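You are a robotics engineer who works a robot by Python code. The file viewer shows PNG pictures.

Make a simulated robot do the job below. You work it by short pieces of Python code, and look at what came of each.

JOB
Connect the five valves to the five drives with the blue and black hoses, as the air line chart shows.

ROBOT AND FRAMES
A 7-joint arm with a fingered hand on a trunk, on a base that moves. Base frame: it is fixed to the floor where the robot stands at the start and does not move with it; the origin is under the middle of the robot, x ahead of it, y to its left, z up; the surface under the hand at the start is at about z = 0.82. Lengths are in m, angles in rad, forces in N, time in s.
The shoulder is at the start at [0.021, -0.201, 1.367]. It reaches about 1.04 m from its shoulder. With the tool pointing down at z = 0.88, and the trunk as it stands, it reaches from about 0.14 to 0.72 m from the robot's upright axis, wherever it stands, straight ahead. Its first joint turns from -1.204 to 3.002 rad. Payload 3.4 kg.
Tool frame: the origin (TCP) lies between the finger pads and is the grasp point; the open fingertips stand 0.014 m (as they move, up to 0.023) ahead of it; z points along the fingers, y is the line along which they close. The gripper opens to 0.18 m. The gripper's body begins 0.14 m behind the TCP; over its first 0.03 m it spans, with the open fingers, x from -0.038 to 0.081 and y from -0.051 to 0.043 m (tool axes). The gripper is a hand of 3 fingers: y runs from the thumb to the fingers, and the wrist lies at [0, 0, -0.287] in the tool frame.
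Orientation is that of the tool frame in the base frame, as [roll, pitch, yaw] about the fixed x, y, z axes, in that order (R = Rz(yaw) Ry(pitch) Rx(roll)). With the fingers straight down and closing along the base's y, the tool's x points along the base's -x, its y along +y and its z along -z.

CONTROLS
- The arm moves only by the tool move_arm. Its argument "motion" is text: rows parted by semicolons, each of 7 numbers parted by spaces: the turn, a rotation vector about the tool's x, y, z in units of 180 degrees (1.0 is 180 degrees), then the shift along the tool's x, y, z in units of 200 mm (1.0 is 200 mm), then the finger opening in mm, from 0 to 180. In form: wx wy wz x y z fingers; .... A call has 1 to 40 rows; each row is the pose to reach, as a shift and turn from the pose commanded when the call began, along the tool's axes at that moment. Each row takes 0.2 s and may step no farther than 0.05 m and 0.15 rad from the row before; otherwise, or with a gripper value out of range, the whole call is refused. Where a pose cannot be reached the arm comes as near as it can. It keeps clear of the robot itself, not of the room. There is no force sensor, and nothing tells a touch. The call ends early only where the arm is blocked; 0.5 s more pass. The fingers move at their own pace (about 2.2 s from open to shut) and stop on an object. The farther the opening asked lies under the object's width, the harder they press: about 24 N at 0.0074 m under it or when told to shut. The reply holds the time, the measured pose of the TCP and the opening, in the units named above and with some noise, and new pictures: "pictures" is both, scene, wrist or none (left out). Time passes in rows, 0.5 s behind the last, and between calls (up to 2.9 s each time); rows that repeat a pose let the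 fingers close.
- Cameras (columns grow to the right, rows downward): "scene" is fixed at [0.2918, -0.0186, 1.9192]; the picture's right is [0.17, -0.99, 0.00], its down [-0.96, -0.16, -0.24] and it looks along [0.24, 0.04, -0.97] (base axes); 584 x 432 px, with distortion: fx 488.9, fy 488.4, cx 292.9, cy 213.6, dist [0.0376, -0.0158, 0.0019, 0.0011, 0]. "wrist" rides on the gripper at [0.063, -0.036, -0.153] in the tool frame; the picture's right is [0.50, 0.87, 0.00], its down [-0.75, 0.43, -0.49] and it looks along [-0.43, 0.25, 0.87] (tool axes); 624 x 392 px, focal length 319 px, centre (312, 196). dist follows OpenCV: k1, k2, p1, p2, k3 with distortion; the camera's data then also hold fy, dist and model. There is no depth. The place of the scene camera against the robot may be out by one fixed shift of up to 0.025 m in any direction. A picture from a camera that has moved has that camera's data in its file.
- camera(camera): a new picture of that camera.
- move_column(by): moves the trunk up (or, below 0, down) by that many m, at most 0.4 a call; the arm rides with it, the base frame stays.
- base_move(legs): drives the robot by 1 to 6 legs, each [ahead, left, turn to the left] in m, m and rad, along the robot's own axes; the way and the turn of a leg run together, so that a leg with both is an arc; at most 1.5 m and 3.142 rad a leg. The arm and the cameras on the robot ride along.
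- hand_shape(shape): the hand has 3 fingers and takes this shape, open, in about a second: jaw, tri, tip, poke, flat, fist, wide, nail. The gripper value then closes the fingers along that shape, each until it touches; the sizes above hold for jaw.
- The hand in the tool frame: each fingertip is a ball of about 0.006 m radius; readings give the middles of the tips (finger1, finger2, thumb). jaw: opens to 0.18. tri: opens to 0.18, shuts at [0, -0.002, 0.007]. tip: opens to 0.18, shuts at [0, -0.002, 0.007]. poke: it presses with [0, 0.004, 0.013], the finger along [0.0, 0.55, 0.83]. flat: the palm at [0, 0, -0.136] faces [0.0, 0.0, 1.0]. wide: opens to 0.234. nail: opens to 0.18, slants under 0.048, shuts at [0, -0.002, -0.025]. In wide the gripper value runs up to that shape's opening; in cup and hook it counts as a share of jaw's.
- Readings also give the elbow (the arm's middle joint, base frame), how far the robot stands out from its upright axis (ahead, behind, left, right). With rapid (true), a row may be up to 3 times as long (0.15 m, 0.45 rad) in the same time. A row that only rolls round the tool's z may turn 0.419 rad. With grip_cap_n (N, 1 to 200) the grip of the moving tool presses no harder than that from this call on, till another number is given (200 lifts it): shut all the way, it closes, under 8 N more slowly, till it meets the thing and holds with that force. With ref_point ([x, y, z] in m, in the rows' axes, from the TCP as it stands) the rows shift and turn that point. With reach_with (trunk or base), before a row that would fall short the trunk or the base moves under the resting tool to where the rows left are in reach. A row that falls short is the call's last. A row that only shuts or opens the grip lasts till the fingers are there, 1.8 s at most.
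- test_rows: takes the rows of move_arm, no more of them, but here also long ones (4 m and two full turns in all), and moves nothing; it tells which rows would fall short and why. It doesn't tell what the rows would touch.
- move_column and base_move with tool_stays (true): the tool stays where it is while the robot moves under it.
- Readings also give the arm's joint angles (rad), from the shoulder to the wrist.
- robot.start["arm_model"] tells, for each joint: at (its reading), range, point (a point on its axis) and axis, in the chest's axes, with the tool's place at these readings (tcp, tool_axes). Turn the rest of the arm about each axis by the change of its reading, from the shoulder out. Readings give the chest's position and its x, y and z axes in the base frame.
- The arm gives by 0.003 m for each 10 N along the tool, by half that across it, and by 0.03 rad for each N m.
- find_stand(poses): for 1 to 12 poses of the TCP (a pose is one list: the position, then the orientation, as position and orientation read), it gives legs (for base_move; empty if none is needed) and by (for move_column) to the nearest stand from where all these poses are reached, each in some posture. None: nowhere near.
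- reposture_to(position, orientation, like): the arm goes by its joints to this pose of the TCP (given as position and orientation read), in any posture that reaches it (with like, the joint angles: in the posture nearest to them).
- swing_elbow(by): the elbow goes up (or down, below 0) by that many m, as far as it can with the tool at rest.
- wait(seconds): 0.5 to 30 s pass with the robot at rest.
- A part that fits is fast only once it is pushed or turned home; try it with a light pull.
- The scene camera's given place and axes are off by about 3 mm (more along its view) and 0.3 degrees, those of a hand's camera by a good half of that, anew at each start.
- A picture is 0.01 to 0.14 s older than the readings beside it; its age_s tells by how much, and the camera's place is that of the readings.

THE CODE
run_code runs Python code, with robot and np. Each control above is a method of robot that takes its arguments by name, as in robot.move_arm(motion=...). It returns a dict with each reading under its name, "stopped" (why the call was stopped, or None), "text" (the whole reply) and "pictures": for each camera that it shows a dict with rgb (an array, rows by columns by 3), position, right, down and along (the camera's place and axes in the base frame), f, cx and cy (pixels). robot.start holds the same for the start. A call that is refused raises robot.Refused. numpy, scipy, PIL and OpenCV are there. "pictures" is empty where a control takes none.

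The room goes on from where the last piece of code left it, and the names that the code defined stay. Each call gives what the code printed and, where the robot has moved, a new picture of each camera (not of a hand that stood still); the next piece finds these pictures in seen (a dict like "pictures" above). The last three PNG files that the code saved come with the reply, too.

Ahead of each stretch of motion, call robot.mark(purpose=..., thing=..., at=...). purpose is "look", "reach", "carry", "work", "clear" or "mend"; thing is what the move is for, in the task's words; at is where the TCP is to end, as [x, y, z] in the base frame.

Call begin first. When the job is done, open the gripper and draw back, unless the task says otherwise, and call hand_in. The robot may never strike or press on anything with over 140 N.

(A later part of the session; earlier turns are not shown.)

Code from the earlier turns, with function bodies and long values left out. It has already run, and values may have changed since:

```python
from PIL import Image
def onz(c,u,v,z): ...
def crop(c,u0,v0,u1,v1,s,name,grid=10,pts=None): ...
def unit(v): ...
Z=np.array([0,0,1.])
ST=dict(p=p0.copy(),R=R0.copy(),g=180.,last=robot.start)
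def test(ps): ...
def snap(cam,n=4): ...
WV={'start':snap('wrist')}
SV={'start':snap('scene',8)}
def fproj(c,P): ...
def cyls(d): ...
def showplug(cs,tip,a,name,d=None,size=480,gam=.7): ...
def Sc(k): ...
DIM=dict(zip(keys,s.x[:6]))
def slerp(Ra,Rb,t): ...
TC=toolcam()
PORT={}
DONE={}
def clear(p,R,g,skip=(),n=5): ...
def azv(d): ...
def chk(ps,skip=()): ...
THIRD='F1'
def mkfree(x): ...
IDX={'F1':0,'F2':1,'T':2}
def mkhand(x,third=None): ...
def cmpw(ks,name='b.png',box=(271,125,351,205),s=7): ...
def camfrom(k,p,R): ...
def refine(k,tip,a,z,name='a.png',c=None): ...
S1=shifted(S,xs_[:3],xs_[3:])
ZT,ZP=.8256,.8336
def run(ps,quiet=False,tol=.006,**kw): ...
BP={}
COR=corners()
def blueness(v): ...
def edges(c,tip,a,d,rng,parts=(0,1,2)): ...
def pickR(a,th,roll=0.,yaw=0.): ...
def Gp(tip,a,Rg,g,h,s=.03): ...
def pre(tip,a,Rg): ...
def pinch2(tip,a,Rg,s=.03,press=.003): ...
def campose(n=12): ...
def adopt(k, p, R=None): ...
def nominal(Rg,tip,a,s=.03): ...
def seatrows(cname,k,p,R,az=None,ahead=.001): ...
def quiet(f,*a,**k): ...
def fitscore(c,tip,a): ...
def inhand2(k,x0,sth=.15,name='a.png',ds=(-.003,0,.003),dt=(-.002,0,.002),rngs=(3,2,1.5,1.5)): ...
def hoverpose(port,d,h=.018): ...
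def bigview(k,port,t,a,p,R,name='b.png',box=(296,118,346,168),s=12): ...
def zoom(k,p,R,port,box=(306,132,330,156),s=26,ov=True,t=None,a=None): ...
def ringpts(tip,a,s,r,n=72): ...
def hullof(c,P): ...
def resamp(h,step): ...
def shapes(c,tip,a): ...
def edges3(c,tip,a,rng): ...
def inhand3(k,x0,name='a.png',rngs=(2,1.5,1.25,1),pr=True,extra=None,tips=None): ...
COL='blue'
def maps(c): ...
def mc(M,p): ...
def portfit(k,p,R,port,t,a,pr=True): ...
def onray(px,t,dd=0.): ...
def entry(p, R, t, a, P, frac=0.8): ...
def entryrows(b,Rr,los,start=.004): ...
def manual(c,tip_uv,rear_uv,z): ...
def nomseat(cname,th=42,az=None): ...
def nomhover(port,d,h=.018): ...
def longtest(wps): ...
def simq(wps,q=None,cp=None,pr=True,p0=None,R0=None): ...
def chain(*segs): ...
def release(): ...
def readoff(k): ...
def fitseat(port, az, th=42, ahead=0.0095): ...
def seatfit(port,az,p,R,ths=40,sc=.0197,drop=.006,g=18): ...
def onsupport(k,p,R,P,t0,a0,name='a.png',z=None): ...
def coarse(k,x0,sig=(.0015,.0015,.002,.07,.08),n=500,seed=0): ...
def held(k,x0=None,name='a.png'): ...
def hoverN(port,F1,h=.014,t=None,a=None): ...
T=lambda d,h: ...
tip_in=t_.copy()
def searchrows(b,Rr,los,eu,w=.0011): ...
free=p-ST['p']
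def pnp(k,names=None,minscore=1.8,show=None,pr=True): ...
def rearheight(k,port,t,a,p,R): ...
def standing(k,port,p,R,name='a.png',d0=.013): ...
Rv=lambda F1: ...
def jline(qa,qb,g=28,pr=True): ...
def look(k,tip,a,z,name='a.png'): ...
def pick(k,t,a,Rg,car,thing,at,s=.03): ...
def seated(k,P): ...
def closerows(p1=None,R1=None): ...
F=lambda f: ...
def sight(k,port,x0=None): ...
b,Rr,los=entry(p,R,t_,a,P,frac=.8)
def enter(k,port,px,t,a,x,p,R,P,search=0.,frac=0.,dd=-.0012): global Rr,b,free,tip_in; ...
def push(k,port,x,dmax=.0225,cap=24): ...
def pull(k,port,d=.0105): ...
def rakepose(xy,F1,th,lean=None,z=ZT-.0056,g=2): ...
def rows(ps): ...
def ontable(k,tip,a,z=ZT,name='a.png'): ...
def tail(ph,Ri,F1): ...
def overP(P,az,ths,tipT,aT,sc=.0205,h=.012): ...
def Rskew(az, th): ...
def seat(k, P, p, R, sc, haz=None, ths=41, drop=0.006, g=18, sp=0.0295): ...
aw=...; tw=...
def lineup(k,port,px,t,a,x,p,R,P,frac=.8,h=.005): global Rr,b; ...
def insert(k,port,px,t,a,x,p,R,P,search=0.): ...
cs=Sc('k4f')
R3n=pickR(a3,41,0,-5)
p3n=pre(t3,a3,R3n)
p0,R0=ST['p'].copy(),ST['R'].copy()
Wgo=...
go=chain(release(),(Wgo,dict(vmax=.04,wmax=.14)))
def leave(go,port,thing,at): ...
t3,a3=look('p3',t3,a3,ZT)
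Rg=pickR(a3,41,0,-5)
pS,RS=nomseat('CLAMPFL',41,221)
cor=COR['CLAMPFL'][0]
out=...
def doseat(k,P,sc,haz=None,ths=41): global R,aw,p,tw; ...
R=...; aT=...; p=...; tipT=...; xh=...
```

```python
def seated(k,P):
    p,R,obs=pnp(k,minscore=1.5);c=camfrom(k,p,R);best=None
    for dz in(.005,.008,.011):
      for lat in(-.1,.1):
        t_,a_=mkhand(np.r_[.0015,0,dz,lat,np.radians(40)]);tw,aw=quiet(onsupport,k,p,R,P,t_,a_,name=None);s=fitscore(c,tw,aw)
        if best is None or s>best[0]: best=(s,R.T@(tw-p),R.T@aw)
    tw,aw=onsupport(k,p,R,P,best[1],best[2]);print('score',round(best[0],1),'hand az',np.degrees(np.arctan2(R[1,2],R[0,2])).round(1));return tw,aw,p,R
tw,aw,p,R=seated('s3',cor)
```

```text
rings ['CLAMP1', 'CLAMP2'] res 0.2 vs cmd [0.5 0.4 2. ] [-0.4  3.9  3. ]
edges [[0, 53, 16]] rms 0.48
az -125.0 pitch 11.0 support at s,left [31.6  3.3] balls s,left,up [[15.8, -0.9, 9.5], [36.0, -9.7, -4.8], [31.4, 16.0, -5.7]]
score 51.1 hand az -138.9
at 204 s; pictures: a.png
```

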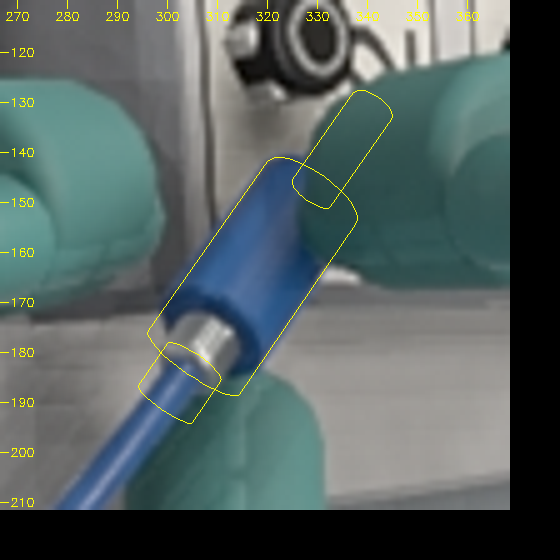

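```python
def regionfit(c,mk,x0,sig,prior,n=400,seed=0):
    B,T,L=maps(c);rs=np.random.RandomState(seed);cy=cyls(DIM)[1]
    def sc(x):
        tip,a=mk(x);rear=ringpts(tip,a,cy[1],cy[2],24);h=hullof(c,np.r_[ringpts(tip,a,cy[0],cy[2],24),rear]);p,nn=resamp(h,2.)
        s=((mc(B,p-1.3*nn)-mc(B,p+1.3*nn))*(1-mc(T,p-1.3*nn))).sum()
        f=fproj(c,np.array([tip-a*.039,tip-a*.041,tip-a*.0425]));s+=2*(1-mc(B,f[:2])).sum()*(1-mc(T,f[:2]).max())
        ax=unit(np.r_[f[0]-f[2],0])[:2];p,nn=resamp(hullof(c,rear),2.);m=nn@ax>.45;d=(mc(L,p[m]-.9*nn[m])-mc(L,p[m]+.9*nn[m]));s+=min(abs(np.clip(d,-1.2,1.2).sum()),12)
        return s-.5*(prior(x)**2).sum()
    mu=np.array(x0,float);C=np.diag(np.array(sig)**2)
    for it in range(6):
        X=rs.multivariate_normal(mu,C,n if it==0 else n//4);S=np.array([sc(x) for x in X]);e=X[np.argsort(-S)[:max(12,len(X)//14)]];mu=e.mean(0);C=np.cov(e.T)*1.5+np.diag((np.array(sig)*.04)**2)
    return mu,sc(mu)
def seated(k,P,name='a.png'):
    p,R,obs=pnp(k,minscore=1.5);c=camfrom(k,p,R);haz=np.arctan2(R[1,2],R[0,2]);zc=P[2]+.0057;tp=p+WV[k]['tips']@R.T
    m=np.mean([tp[i] for i in range(3) if i!=IDX[THIRD]],0)+azv(np.degrees(haz))*.007;mk=lambda x:mkfree(np.r_[x[:3],zc,x[3]])
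    x,s=max((regionfit(c,mk,np.r_[m[:2],haz,0],(.0025,.0025,.12,.05),lambda x:np.array([x[3]/.04]),seed=i) for i in range(2)),key=lambda e:e[1]);tip,a=mk(x)
    l=unit(np.cross(Z,a));n=np.cross(a,l);S=np.array([[(tip-q)@a,(q-tip)@l,(q-tip)@n] for q in tp])
    print('score',round(s,1),'az',np.degrees(x[2]).round(1),'hand az',np.degrees(haz).round(1),'pitch',np.degrees(x[3]).round(1),'support s,left',np.round([(tip-P)@a*1e3,(P-tip)@l*1e3],1),'balls s,left,up',np.round(S*1e3,1).tolist())
    if name: showplug([c],tip,a,name,size=480)
    global BALLS;BALLS=S;return tip,a,p,R
tw,aw,p,R=seated('s3',cor);seated('s4',cor,'b.png');seated('s5',cor,'c.png');
```

```text
rings ['CLAMP1', 'CLAMP2'] res 0.2 vs cmd [0.5 0.4 2. ] [-0.4  3.9  3. ]
score 41.1 az -133.8 hand az -138.9 pitch -2.1 support s,left [33.4  2.2] balls s,left,up [[20.7, 0.1, 11.3], [35.7, -11.3, -7.2], [34.9, 14.8, -7.1]]
rings ['CLAMP1', 'CLAMP2'] res 0.1 vs cmd [-0.3 -0.3  1.7] [-2.8  0.9 -0.2]
score 51.3 az -134.0 hand az -138.9 pitch -1.4 support s,left [28.8  2.4] balls s,left,up [[18.1, -1.0, 10.6], [32.0, -11.4, -5.6], [30.7, 12.2, -4.5]]
rings ['CLAMP2'] res 0.1 vs cmd [-0.6 -0.9  3.2] [-2.1  3.3  3.2]
score 39.4 az -130.3 hand az -130.7 pitch -1.6 support s,left [31.8  0.5] balls s,left,up [[20.4, 0.4, 11.4], [34.7, -12.8, -4.5], [33.5, 12.5, -4.6]]
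at 204 s; pictures: a.png, b.png, c.png
```

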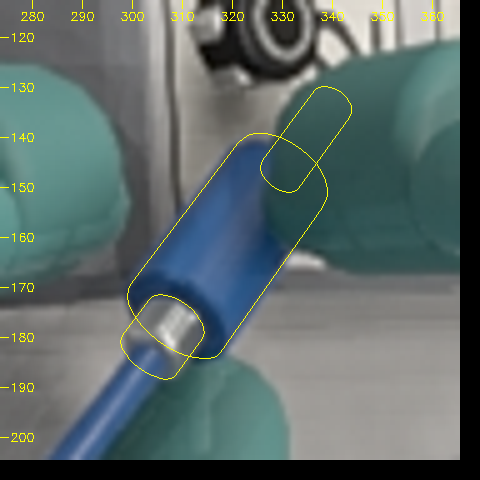

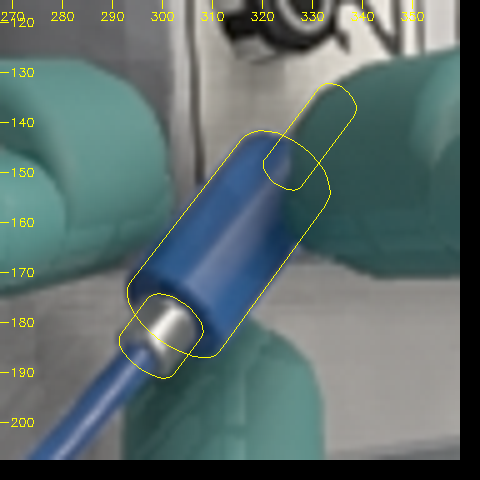

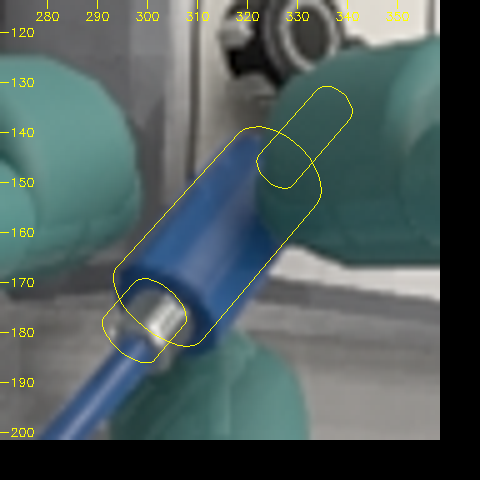

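```python
XH=np.r_[.001,0,.007,-.04,np.radians(11)];tN,aN=mkhand(XH)
R0=ST['R'].copy();ph,Ri=hoverN('STOP1',335,.013);ph=ph-np.array([-.0008,-.0006,.0005]);Rm=pickR(azv(270),68)
print(clear(ph-Z*.03,Ri,8,skip=('fSTOP1','STOP'),n=2))
ps=chain(closerows(),([(ST['p']+[-.008,-.005,.05],slerp(R0,Rm,.1),0),([.425,.12,.96],Rm,0),([.41,.03,.955],slerp(Rm,Ri,.8),0),(ph+[-.004,0,.012],Ri,0),(ph,Ri,0)],dict(vmax=.035,wmax=.13)))
s=test(ps);print(len(ps),s[:100],chk(ps[5:]))
if s.startswith('every'):
    robot.mark(purpose='carry',thing='near plug of the third blue hose',at=ph.tolist())
    r=run(ps,grip_cap_n=12);t,a,x,p,R,P=sight('h3n','STOP1')
```

```text
[(19.8, 'fSTOP2', 'F1.0.5'), (41.4, 'SWIVEL', 'T.0.5')]
24 every row is in reach
fingertips at the last pose, as now bent (base frame): [[0.436, -0.016, 0.908] (32.5, 'fSTOP1', 'F1.0.0', 18)
t 209.8 pos [ 0.4219 -0.0092  0.9168] err mm [-0.8  0.7 -0.2] rot [ 5.  -2.7 -0.9] w 0.0153 q [ 1.43  1.89 -1.84  2.01 -1.52  1.25 -0.72] 
tips [[9.9, 5.6, 5.6], [-7.8, 2.2, 5.1], [-0.4, -10.6, 5.1]] chest z 1.3243
h3n n [5, 26, 27, 16] res [0.12, 0.29, -0.12, 0.12] rms 0.75 tip [ 3.3  1.4 30. ] a [0.035 0.065 0.997] th 3.6 ball [9.5, 10.5, 10.7] s [23.9, 25.2, 25.8]
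score 34.6 tip px [315.7 147.4]
rings ['SWIVEL1', 'STOP1', 'STOP2', 'LIFT1'] res 0.2 vs cmd [-1.1 -0.4 -0.7] [ 4.4 -1.6 -1. ]
ring points 18 port shift mm [ 0.02 -0.06]
tip-port [-2.3  0.3 15.7] axis [-0.148 -0.013 -0.989] port px [321.5 133.6]
at 212 s; pictures: scene, wrist, a.png
```

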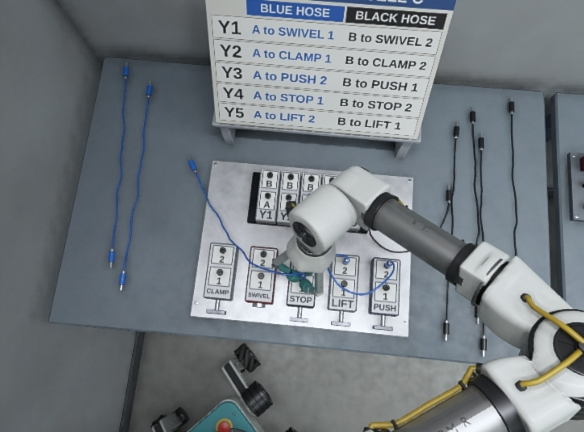

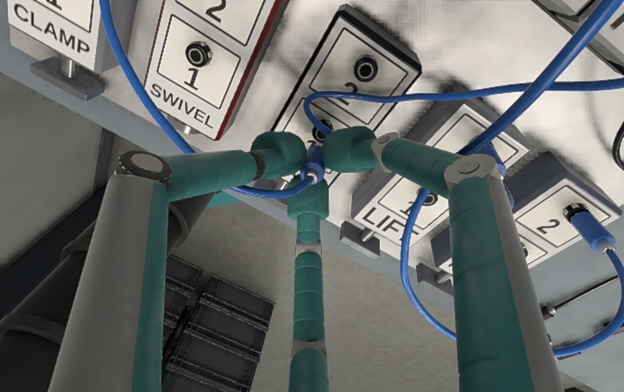

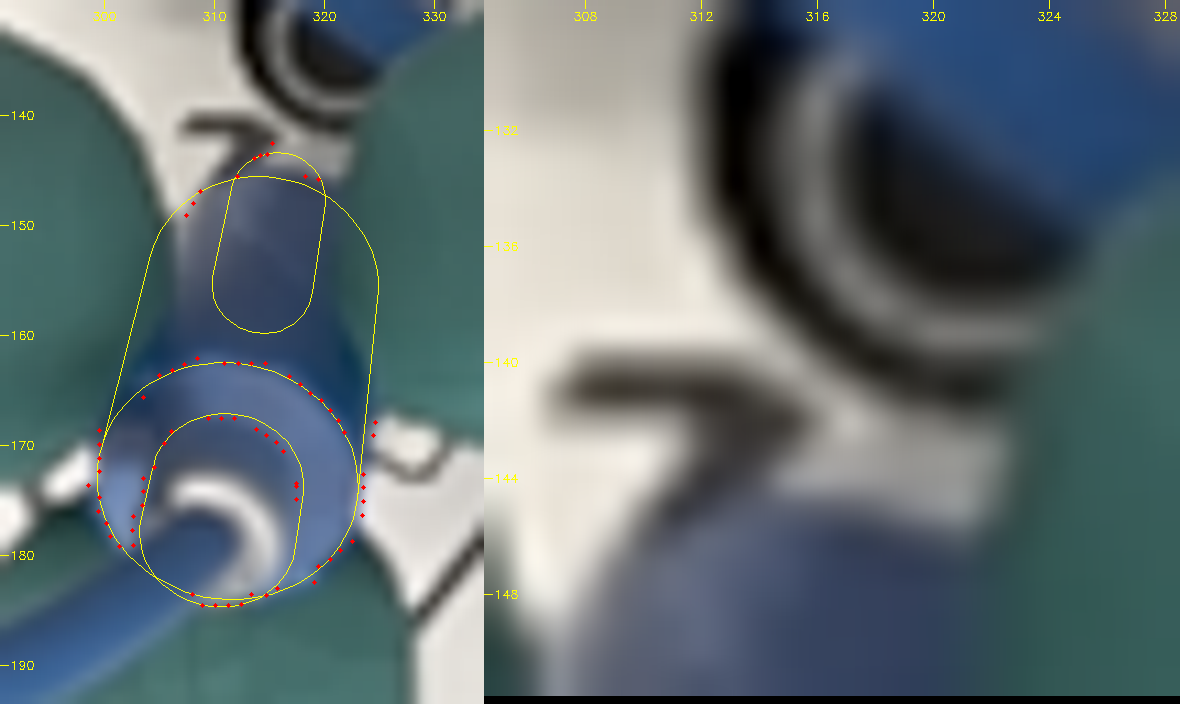

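```python
c=camfrom('h3n',p,R);cs=Sc('k4f');crop(cs,270,235,370,305,12,'a.png',pts=fproj(S1,np.array([PORT['STOP1'],PORT['STOP2'],PORT['LIFT1']])))
ims=crop(c,280,70,420,190,8,'b.png')
for px in((307,104),(314,120),(323,130)):
    print(px,[np.round(np.r_[fproj(S1,onz(c,*px,z))[0],(onz(c,*px,z)-PORT['STOP1'])*1e3],0).tolist() for z in(.865,.88,.895,.91)])
```

```text
(307, 104) [[294.0, 274.0, 8.0, 18.0, -5.0], [294.0, 270.0, 14.0, 19.0, 10.0], [294.0, 266.0, 21.0, 20.0, 25.0], [294.0, 262.0, 27.0, 22.0, 40.0]]
(314, 120) [[298.0, 278.0, 2.0, 8.0, -5.0], [298.0, 274.0, 9.0, 10.0, 10.0], [298.0, 269.0, 16.0, 12.0, 25.0], [297.0, 265.0, 22.0, 14.0, 40.0]]
(323, 130) [[302.0, 280.0, 0.0, -0.0, -5.0], [302.0, 275.0, 7.0, 2.0, 10.0], [301.0, 271.0, 14.0, 5.0, 25.0], [300.0, 266.0, 21.0, 8.0, 40.0]]
at 212 s; pictures: a.png, b.png
```

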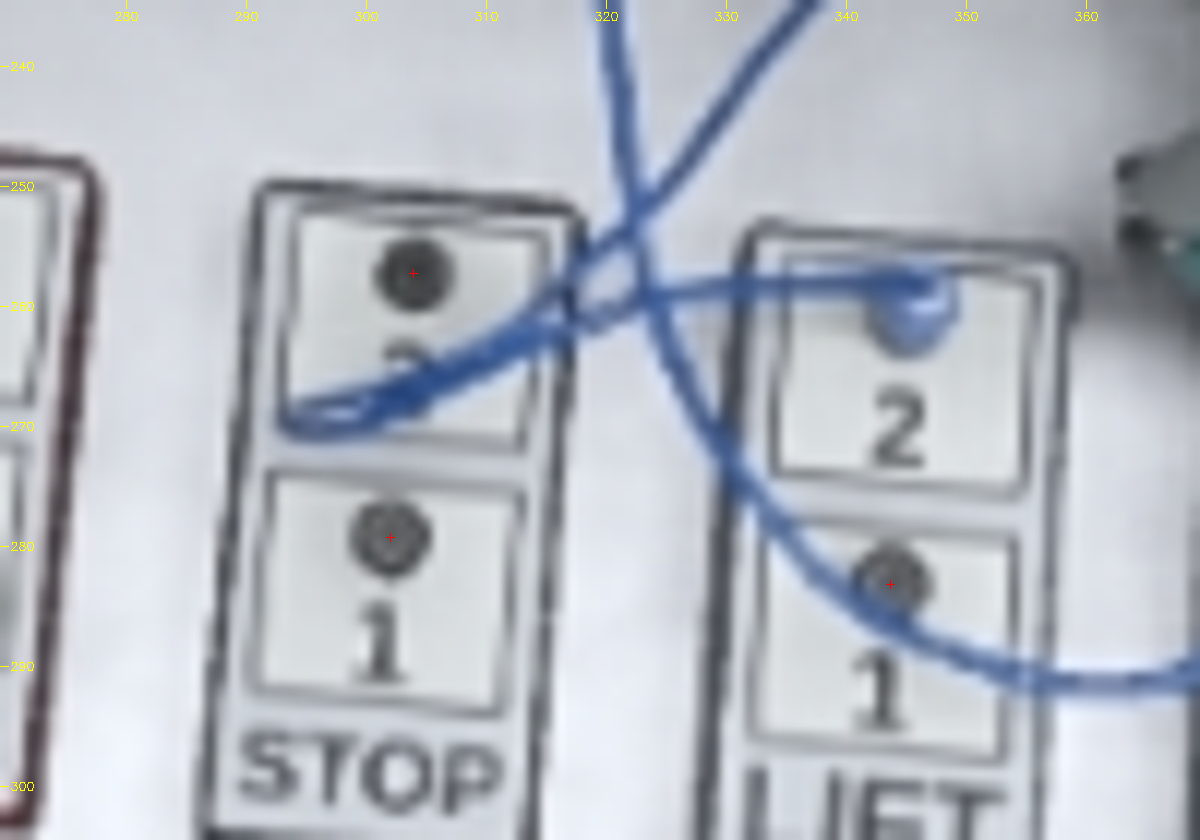

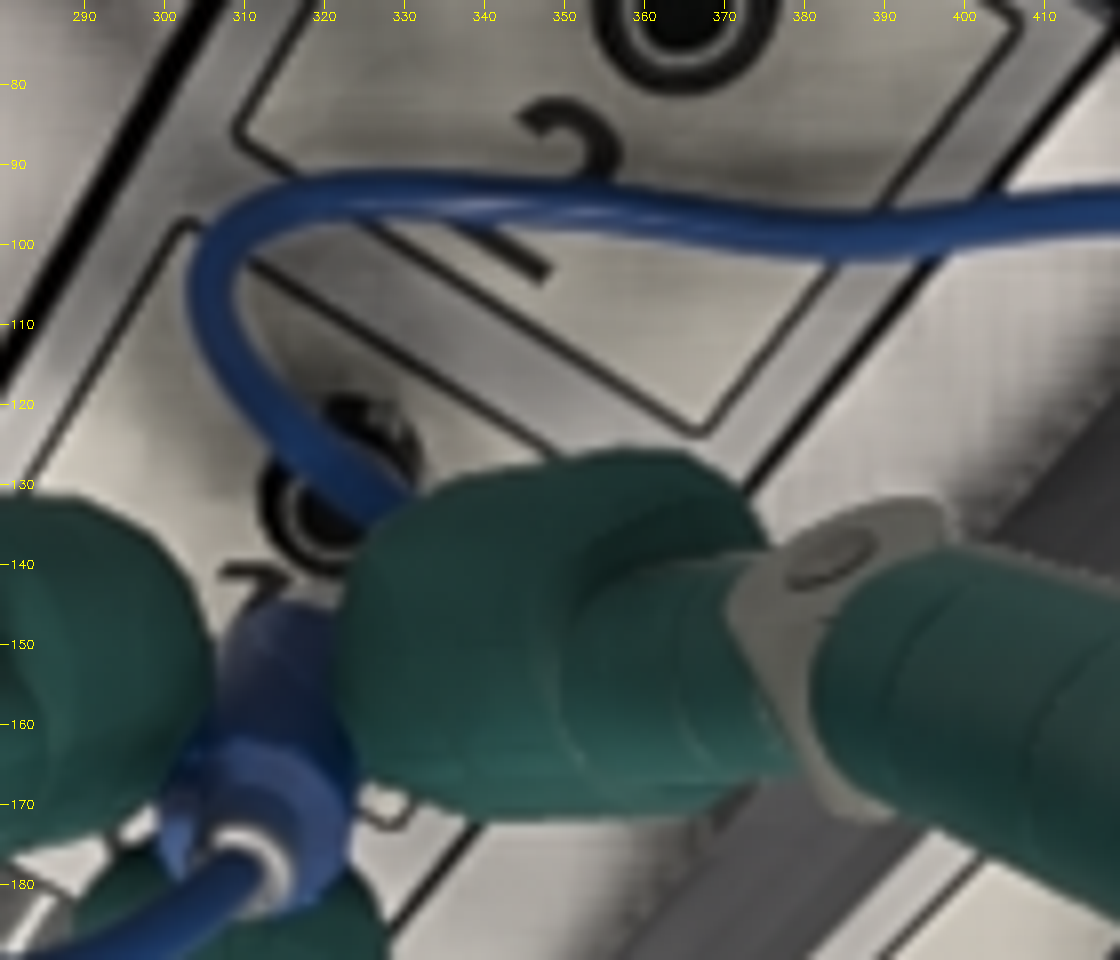

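```python
def withpx(k,x,px):
    t,a,x,im=inhand3(k,x,name=None,rngs=(2,1.25,1),extra=lambda tip,a:(fproj(TC,tip)[0]-px)/.08);return t,a,x
t,a,x=withpx('h3n',x,np.array([318.9,146.2]))
t,a,x,p,R,P=lineup('h3o','STOP1',(318.9,146.2),t,a,x,p,R,P)
```

```text
h3n n [9, 34, 28, 19] res [0.46, 0.24, -0.22, 0.21] rms 1.02 tip [ 5.1  2.5 30.1] a [0.084 0.098 0.992] th 7.0 ball [8.7, 11.0, 11.1] s [23.5, 25.9, 26.5]
t 216.4 pos [ 0.423  -0.009   0.9067] err mm [0.5 0.5 1.2] rot [ 2.  -0.7 -1. ] w 0.0152 q [ 1.42  1.93 -1.86  2.07 -1.59  1.16 -0.7 ] 
tips [[10.2, 6.7, 6.1], [-7.6, 2.0, 5.4], [0.5, -8.9, 6.0]] chest z 1.3243
h3o n [13, 31, 28, 18] res [0.03, 0.19, -0.37, 0.26] rms 0.67 tip [ 3.7  2.2 31.6] a [0.046 0.059 0.997] th 4.0 ball [9.7, 10.2, 9.8] s [24.9, 26.7, 26.3]
score 40.2 tip px [317.2 146.6]
rings ['SWIVEL1', 'STOP2', 'LIFT1'] res 0.3 vs cmd [-0.9 -0.6 -0.1] [ 1.2  1.  -1.1]
ring points 4
tip-port [0.3 0.6 3.1] axis [-0.063  0.024 -0.998] port px [318.3 145.6]
at 219 s; pictures: scene, wrist, a.png
```

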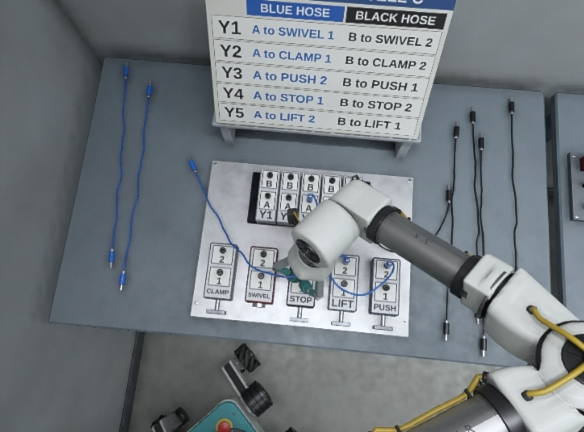

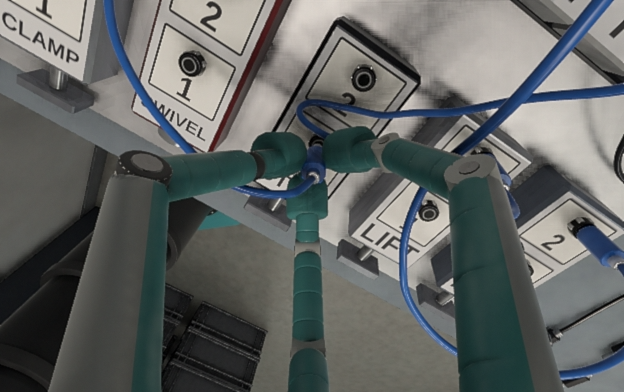

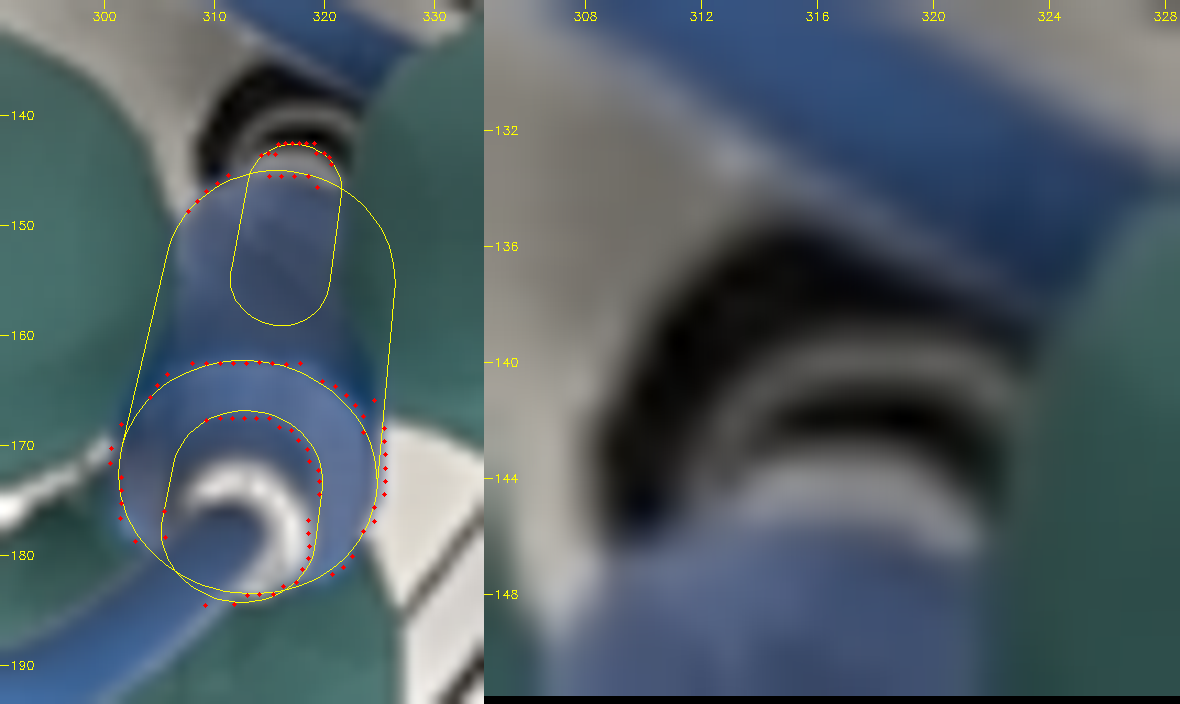

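```python
def insert(k,port,px,t,a,x,p,R,P,search=0.):
    global xi
    give,dz,xi=enter('i'+k,port,px,t,a,x,p,R,P,search)
    if dz<-.0036 and xi[2]>x[2]-.0022:
        push('j'+k,port,xi);Image.open('b.png').save('a.png');pull('k'+k,port);return True
    print('NOT SURE IT IS IN');return False
ok=insert('3n','STOP1',(317.2,146.8),t,a,x,p,R,P)
```

```text
t 223.5 pos [ 0.4208 -0.0105  0.8991] err mm [-1.  -0.2  3.8] rot [ 3.1 -1.6 -1.1] w 0.0153 q [ 1.41  1.92 -1.87  2.06 -1.6   1.13 -0.7 ] 
tips [[9.9, 7.2, 5.2], [-7.4, 1.8, 4.7], [0.5, -8.9, 6.0]] chest z 1.3239
i3n n [7, 31, 30, 20] res [0.02, 0.29, -0.2, 0.2] rms 0.69 tip [ 3.2  2.4 28.2] a [0.002 0.087 0.996] th 2.6 ball [9.5, 10.7, 9.7] s [22.5, 23.5, 23.1]
score 41.0 tip px [317.2 149.5]
give mm [-1.   0.4  4.1] plug moved in hand [-0.5  0.2 -3.4] tip-port [-1.4 -0.2  0.4]
i3n rear disc px [312.7 173.4] depth of pin mm 3.7 miss 0.8
NOT SURE IT IS IN
at 224 s; pictures: scene, wrist, b.png
```

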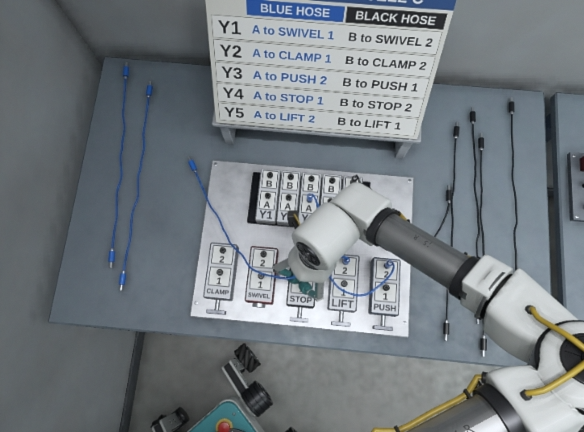

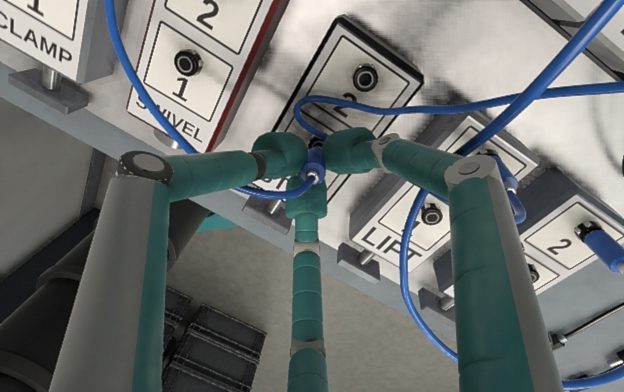

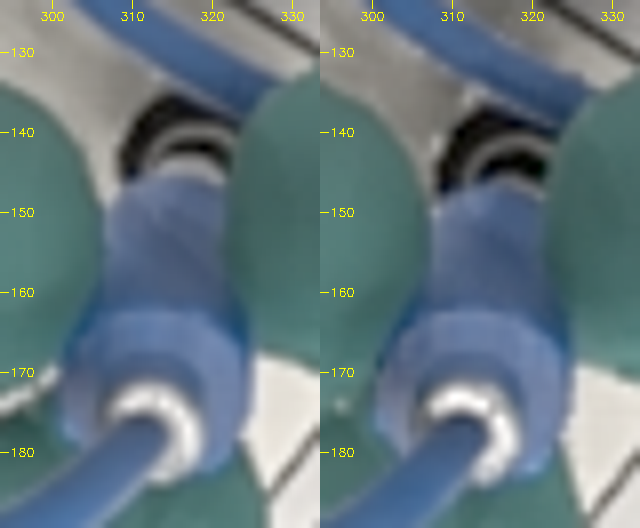

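```python
def refree(k,port,x,shift=(0,0,0)):
    robot.mark(purpose='mend',thing='centre the %s pin in %s'%(COL,port),at=(b-Z*.005).tolist())
    q=ST['p'].copy();run([(q+Z*.005,Rr,0),(q+Z*.0085+np.array(shift),Rr,0)]);return sight(k,port,x)
t,a,x,p,R,P=refree('h3p','STOP1',xi,(.002,.0008,0))
```

```text
t 224.5 pos [ 0.4225 -0.01    0.9021] err mm [-1.3 -0.5 -1.7] rot [ 2.5  4.3 -1.1] w 0.0127 q [ 1.41  1.92 -1.86  2.06 -1.59  1.14 -0.7 ] 
tips [[10.2, 7.3, 7.2], [-7.8, 0.7, 5.9], [-0.6, -8.7, 5.3]] chest z 1.3236
h3p n [7, 29, 22, 16] res [-0.02, 0.23, -0.28, 0.15] rms 0.59 tip [ 2.5  2.4 31.7] a [-0.008  0.053  0.999] th 1.1 ball [9.7, 10.5, 10.3] s [24.3, 25.8, 26.9]
score 37.9 tip px [316.6 148.4]
rings ['SWIVEL1', 'STOP2', 'LIFT1'] res 0.2 vs cmd [-1.6 -1.6 -0.9] [ 1.   4.  -0.6]
ring points 10 port shift mm [ 0.13 -0.06]
tip-port [-0.5 -0.6  0.6] axis [-0.12   0.025 -0.992] port px [316.4 146.9]
at 227 s; pictures: scene, wrist, a.png
```

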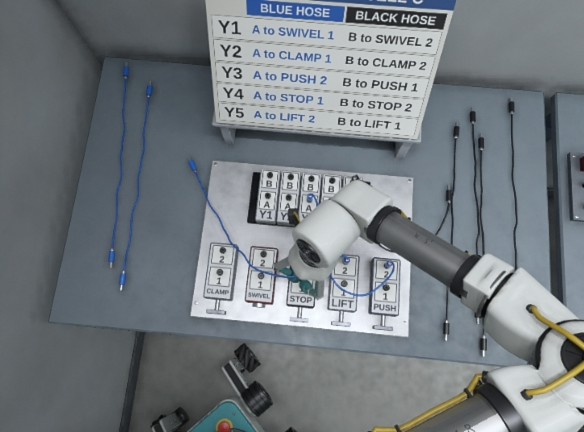

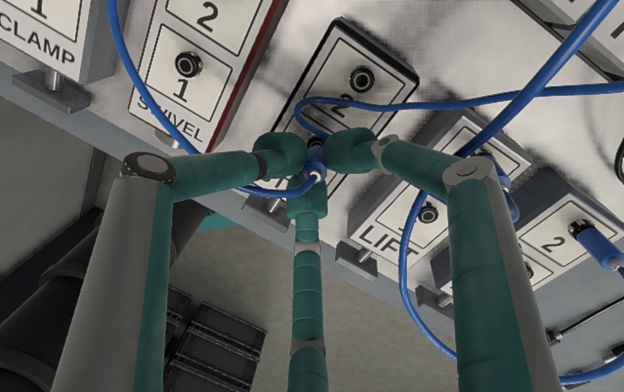

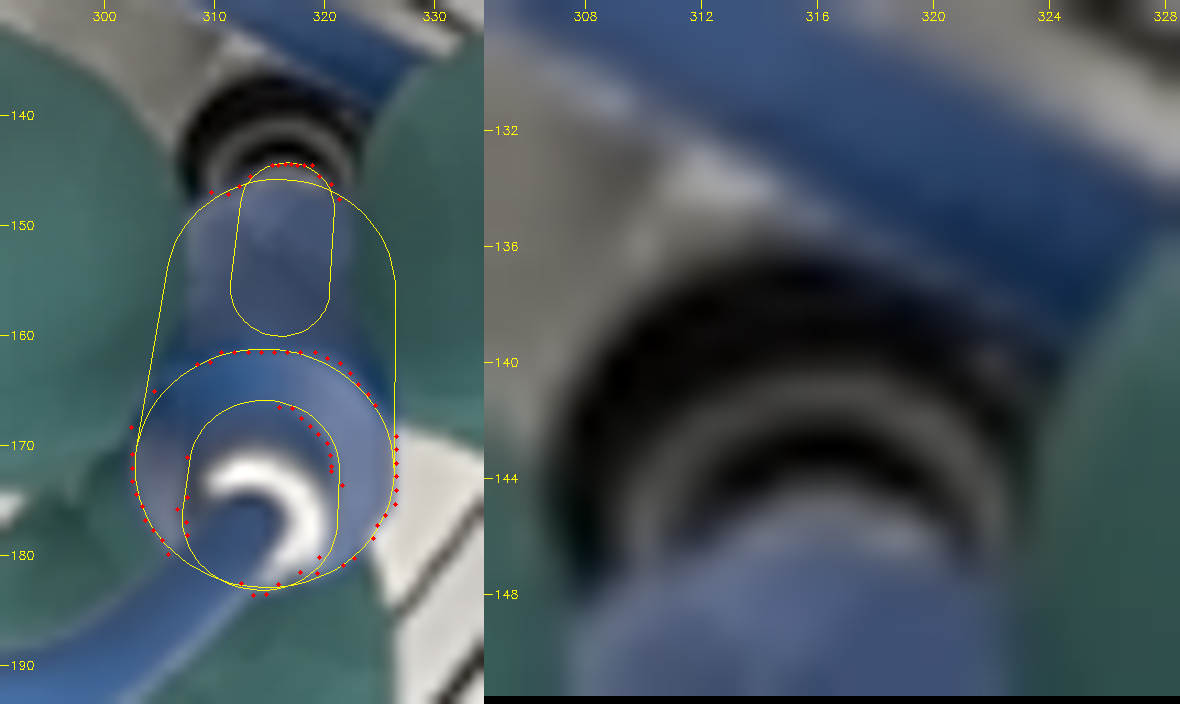

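```python
def enter(k,port,px,t,a,x,p,R,P,search=0.,frac=0.,dd=-.0012,hs=(.0035,.0018,0.)):
    global tip_in,b,Rr,free
    t_=onray(px,t,dd);tip_in=t_.copy();b,Rr,los=entry(p,R,t_,a,P,frac=frac);free=p-ST['p'];h=los*[1,1,0]
    c=camfrom(list(WV)[-1],p,R);u0=fproj(c,P)[0];eu=unit(onz(c,u0[0]+1,u0[1],P[2])-P)
    ps=searchrows(b,Rr,los,eu,search) if search else [(q,Rr,0) for q in[b-los*d for d in hs]+[b+h*.0005-Z*.0018,b-h*.0005-Z*.0035,b-Z*.0055]]
    r=run(ps);WV[k]=snap('wrist',4);p3,R3,_=pnp(k,minscore=1.5,pr=False);t2,a2,x2,im=held(k,x,name=None)
    give=(p3-ST['p']-free)[2];print('give mm',np.round((p3-ST['p']-free)*1e3,1),'plug moved in hand',np.round((t2-t)*1e3,1),'tip-port',np.round((p3+R3@t2-P)*1e3,1));rearheight(k,port,t2,a2,p3,R3)
    cmpw([list(WV)[-2],k],box=(294,124,334,190),s=8);return give,(p3+R3@t2-P)[2],x2
give,dz,xi=enter('i3p','STOP1',(316.4,149.1),t,a,x,p,R,P,frac=.6,dd=-.0008,hs=(.003,.0025,.0012,0.))
```

```text
t 232.2 pos [ 0.4225 -0.0083  0.8984] err mm [0.4 0.1 1.6] rot [-1.1 -0.8 -0.2] w 0.0103 q [ 1.39  1.93 -1.86  2.12 -1.7   1.12 -0.61] 
tips [[9.5, 7.3, 7.6], [-7.3, 0.3, 5.8], [0.2, -8.0, 6.5]] chest z 1.3236
i3p n [13, 21, 24, 12] res [0.07, 0.08, -0.11, 0.35] rms 0.8 tip [ 3.9  3.6 35. ] a [0.053 0.051 0.997] th 4.1 ball [8.7, 9.8, 10.4] s [26.9, 29.9, 29.2]
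score 32.1 tip px [319.3 145.5]
give mm [0.5 0.6 2.1] plug moved in hand [1.4 1.2 3.3] tip-port [ 2.1 -0.3 -7.8]
i3p rear disc px [315.7 171.8] depth of pin mm 9.9 miss 1.5
at 232 s; pictures: scene, wrist, b.png
```

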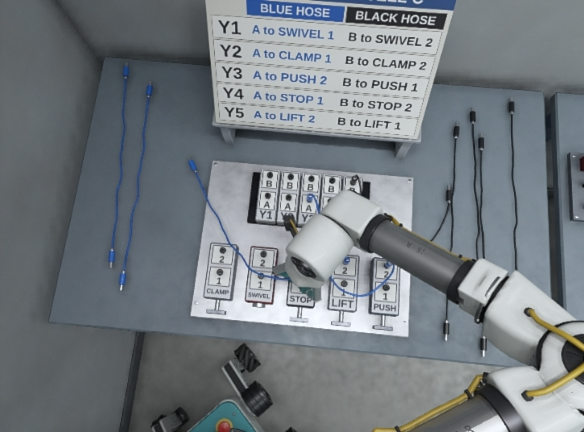

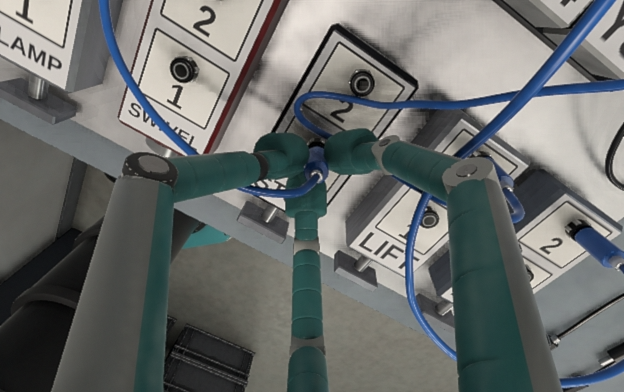

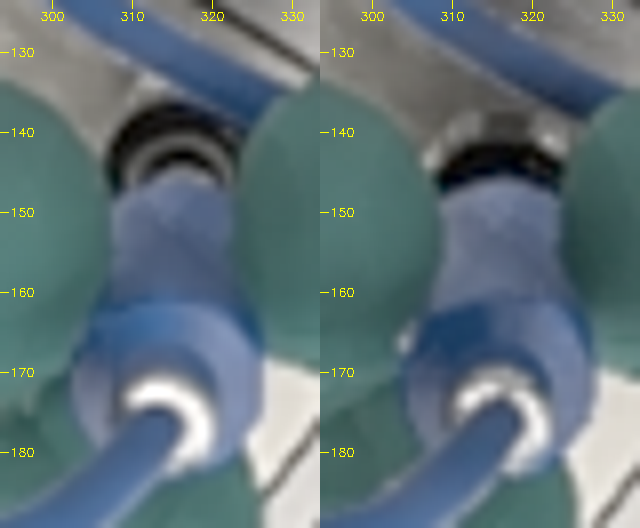

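```python
robot.mark(purpose='work',thing='push the blue plug into STOP 1',at=(b-Z*.016).tolist())
q=ST['p'].copy();run([(q+Z*.001,Rr,22),(q+Z*.001,Rr,22)],quiet=True)
r=run([(q+Z*.001,Rr,0)]+[(b-Z*d,Rr,0) for d in(.009,.014,.018,.0205)],tol=.02,grip_cap_n=24);WV['j3n']=snap('wrist',4);p3,R3,_=pnp('j3n',minscore=1.5,pr=False)
t2,a2,x2,im=held('j3n',np.r_[.001,0,.003,0,.05],name=None);print('give mm',np.round((p3-ST['p']-free)*1e3,1),'tip-port',np.round((p3+R3@t2-PORT['STOP1'])*1e3,1));rearheight('j3n','STOP1',t2,a2,p3,R3)
cmpw(['i3p','j3n','i5d'],box=(294,124,334,190),s=8)
```

```text
t 235.1 pos [ 0.4213 -0.0096  0.8872] err mm [-0.8 -1.2  5.4] rot [ 1.9 -1.5 -3.3] w 0.0116 q [ 1.38  1.91 -1.88  2.11 -1.71  1.08 -0.6 ] 
tips [[5.7, 5.8, 6.3], [-7.0, 6.1, 7.1], [-0.2, -9.4, 5.7]] chest z 1.3246
j3n n [12, 22, 16, 17] res [0.1, -0.03, -0.05, 0.11] rms 0.77 tip [ 1.3  0.4 28.8] a [0.102 0.053 0.993] th 6.6 ball [9.4, 9.1, 8.7] s [21.6, 22.1, 23.6]
score 35.7 tip px [312.8 150.2]
give mm [ 0.6 -0.5  6. ] tip-port [ -0.3   1.2 -12.3]
j3n rear disc px [305.9 180.8] depth of pin mm 7.9 miss 1.6
at 235 s; pictures: scene, wrist, b.png
```

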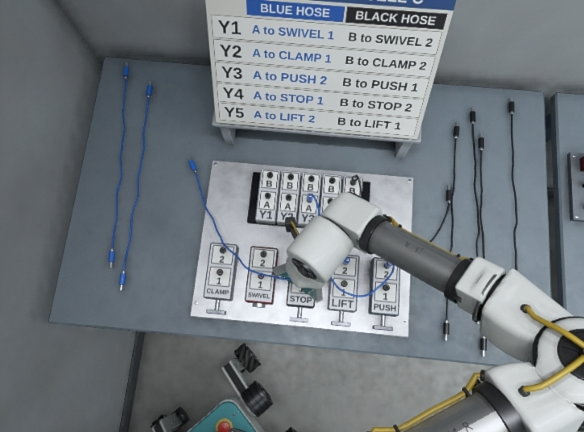

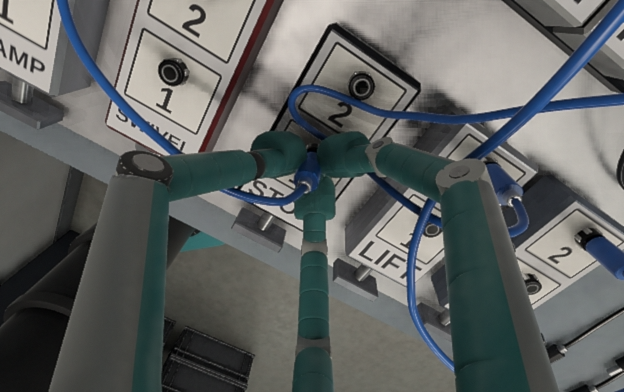

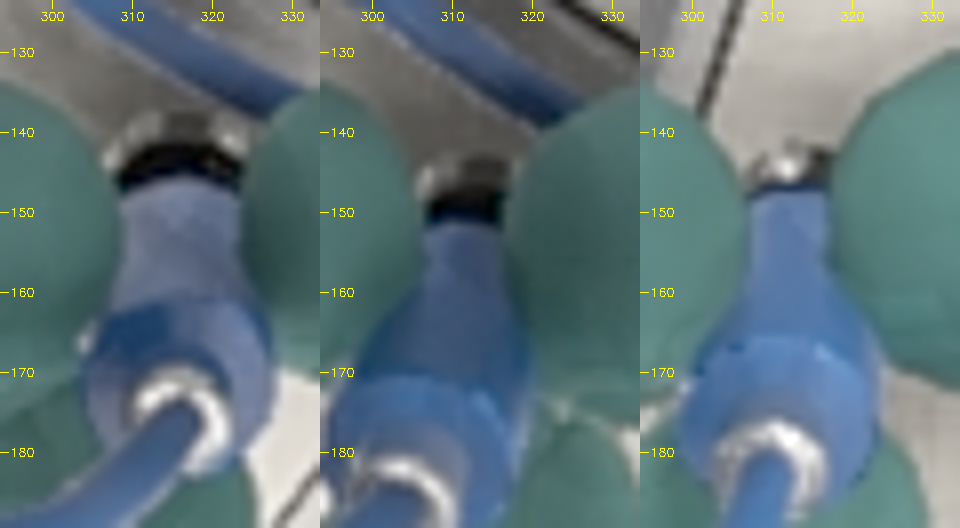

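```python
r=run([(b-Z*d,Rr,0) for d in(.023,.025)],tol=.02);WV['j3o']=snap('wrist',4);p3,R3,_=pnp('j3o',minscore=1.5,pr=False)
t2,a2,x2,im=held('j3o',x2,name=None);print('give mm',np.round((p3-ST['p']-free)*1e3,1),'tip-port',np.round((p3+R3@t2-PORT['STOP1'])*1e3,1));rearheight('j3o','STOP1',t2,a2,p3,R3)
cmpw(['j3n','j3o','i5d'],box=(294,124,334,190),s=8)
```

```text
t 235.7 pos [ 0.423  -0.0088  0.8824] err mm [ 0.9 -0.4  5.1] rot [ 1.9 -1.5 -3.3] w 0.0117 q [ 1.37  1.91 -1.88  2.1  -1.71  1.07 -0.6 ] 
tips [[5.7, 5.8, 6.3], [-7.0, 6.1, 7.1], [0.1, -10.8, 5.2]] chest z 1.3246
j3o n [6, 31, 8, 14] res [-0.01, 0.1, -0.06, 0.16] rms 0.81 tip [ 1.1 -0.2 26.2] a [0.067 0.034 0.997] th 4.3 ball [8.9, 9.8, 9.9] s [19.3, 19.3, 21.3]
score 30.9 tip px [311.7 151.5]
give mm [ 0.8 -0.4  6.7] tip-port [ -0.2   1.7 -13.5]
j3o rear disc px [307.  181.5] depth of pin mm 11.6 miss 0.9
at 236 s; pictures: scene, wrist, b.png
```

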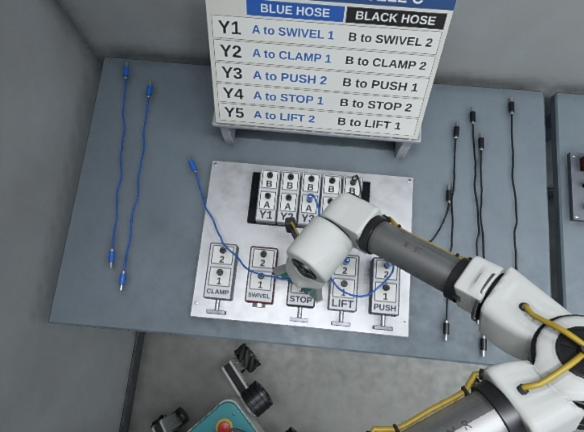

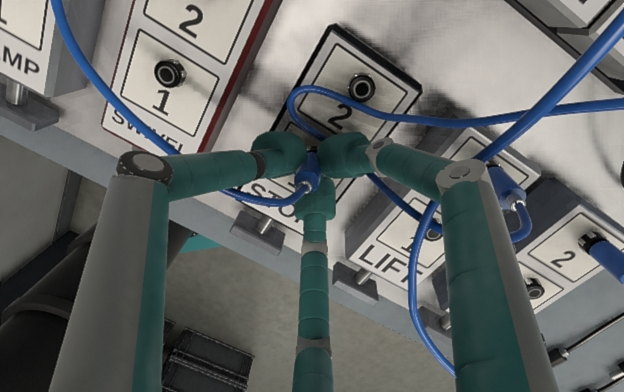

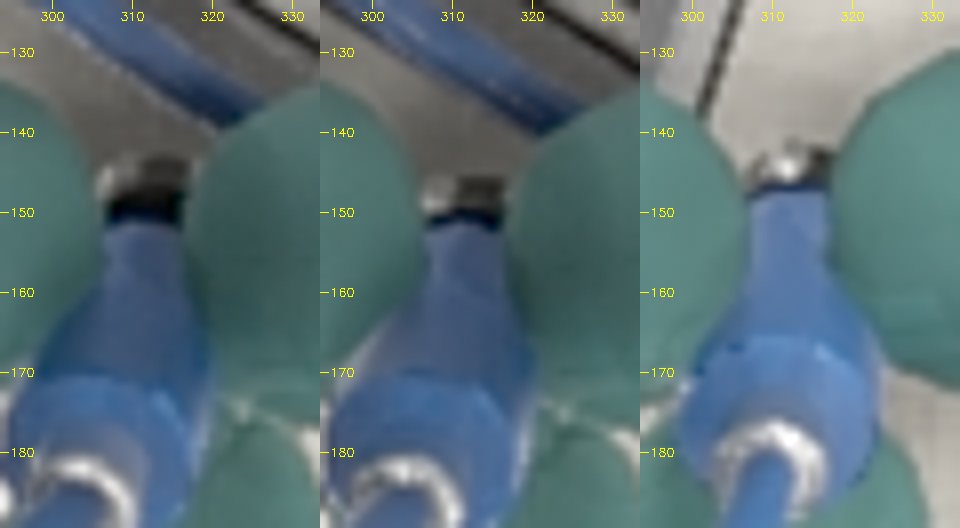

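```python
r=run([(b-Z*d,Rr,0) for d in(.018,.0125)],tol=.02);WV['k3n']=snap('wrist',3);p3,R3,_=pnp('k3n',minscore=1.5,pr=False);print('pull: give mm',np.round((p3-ST['p']-free)*1e3,1));cmpw(['j3o','k3n'],box=(294,124,334,190),s=7)
SV['k3n']=snap('scene',6);cs=Sc('k3n');crop(cs,170,140,230,200,9,'a.png')
```

```text
t 236.6 pos [ 0.4226 -0.0101  0.8854] err mm [ 0.5 -1.7 -4.4] rot [-2.5  3.1 -3.2] w 0.0108 q [ 1.37  1.91 -1.87  2.11 -1.71  1.08 -0.6 ] 
tips [[5.7, 5.8, 6.3], [-7.0, 6.1, 7.1], [-0.1, -10.3, 6.0]] chest z 1.3235
pull: give mm [ 0.9 -0.8 -3.3]
at 237 s; pictures: scene, wrist, b.png, a.png
```

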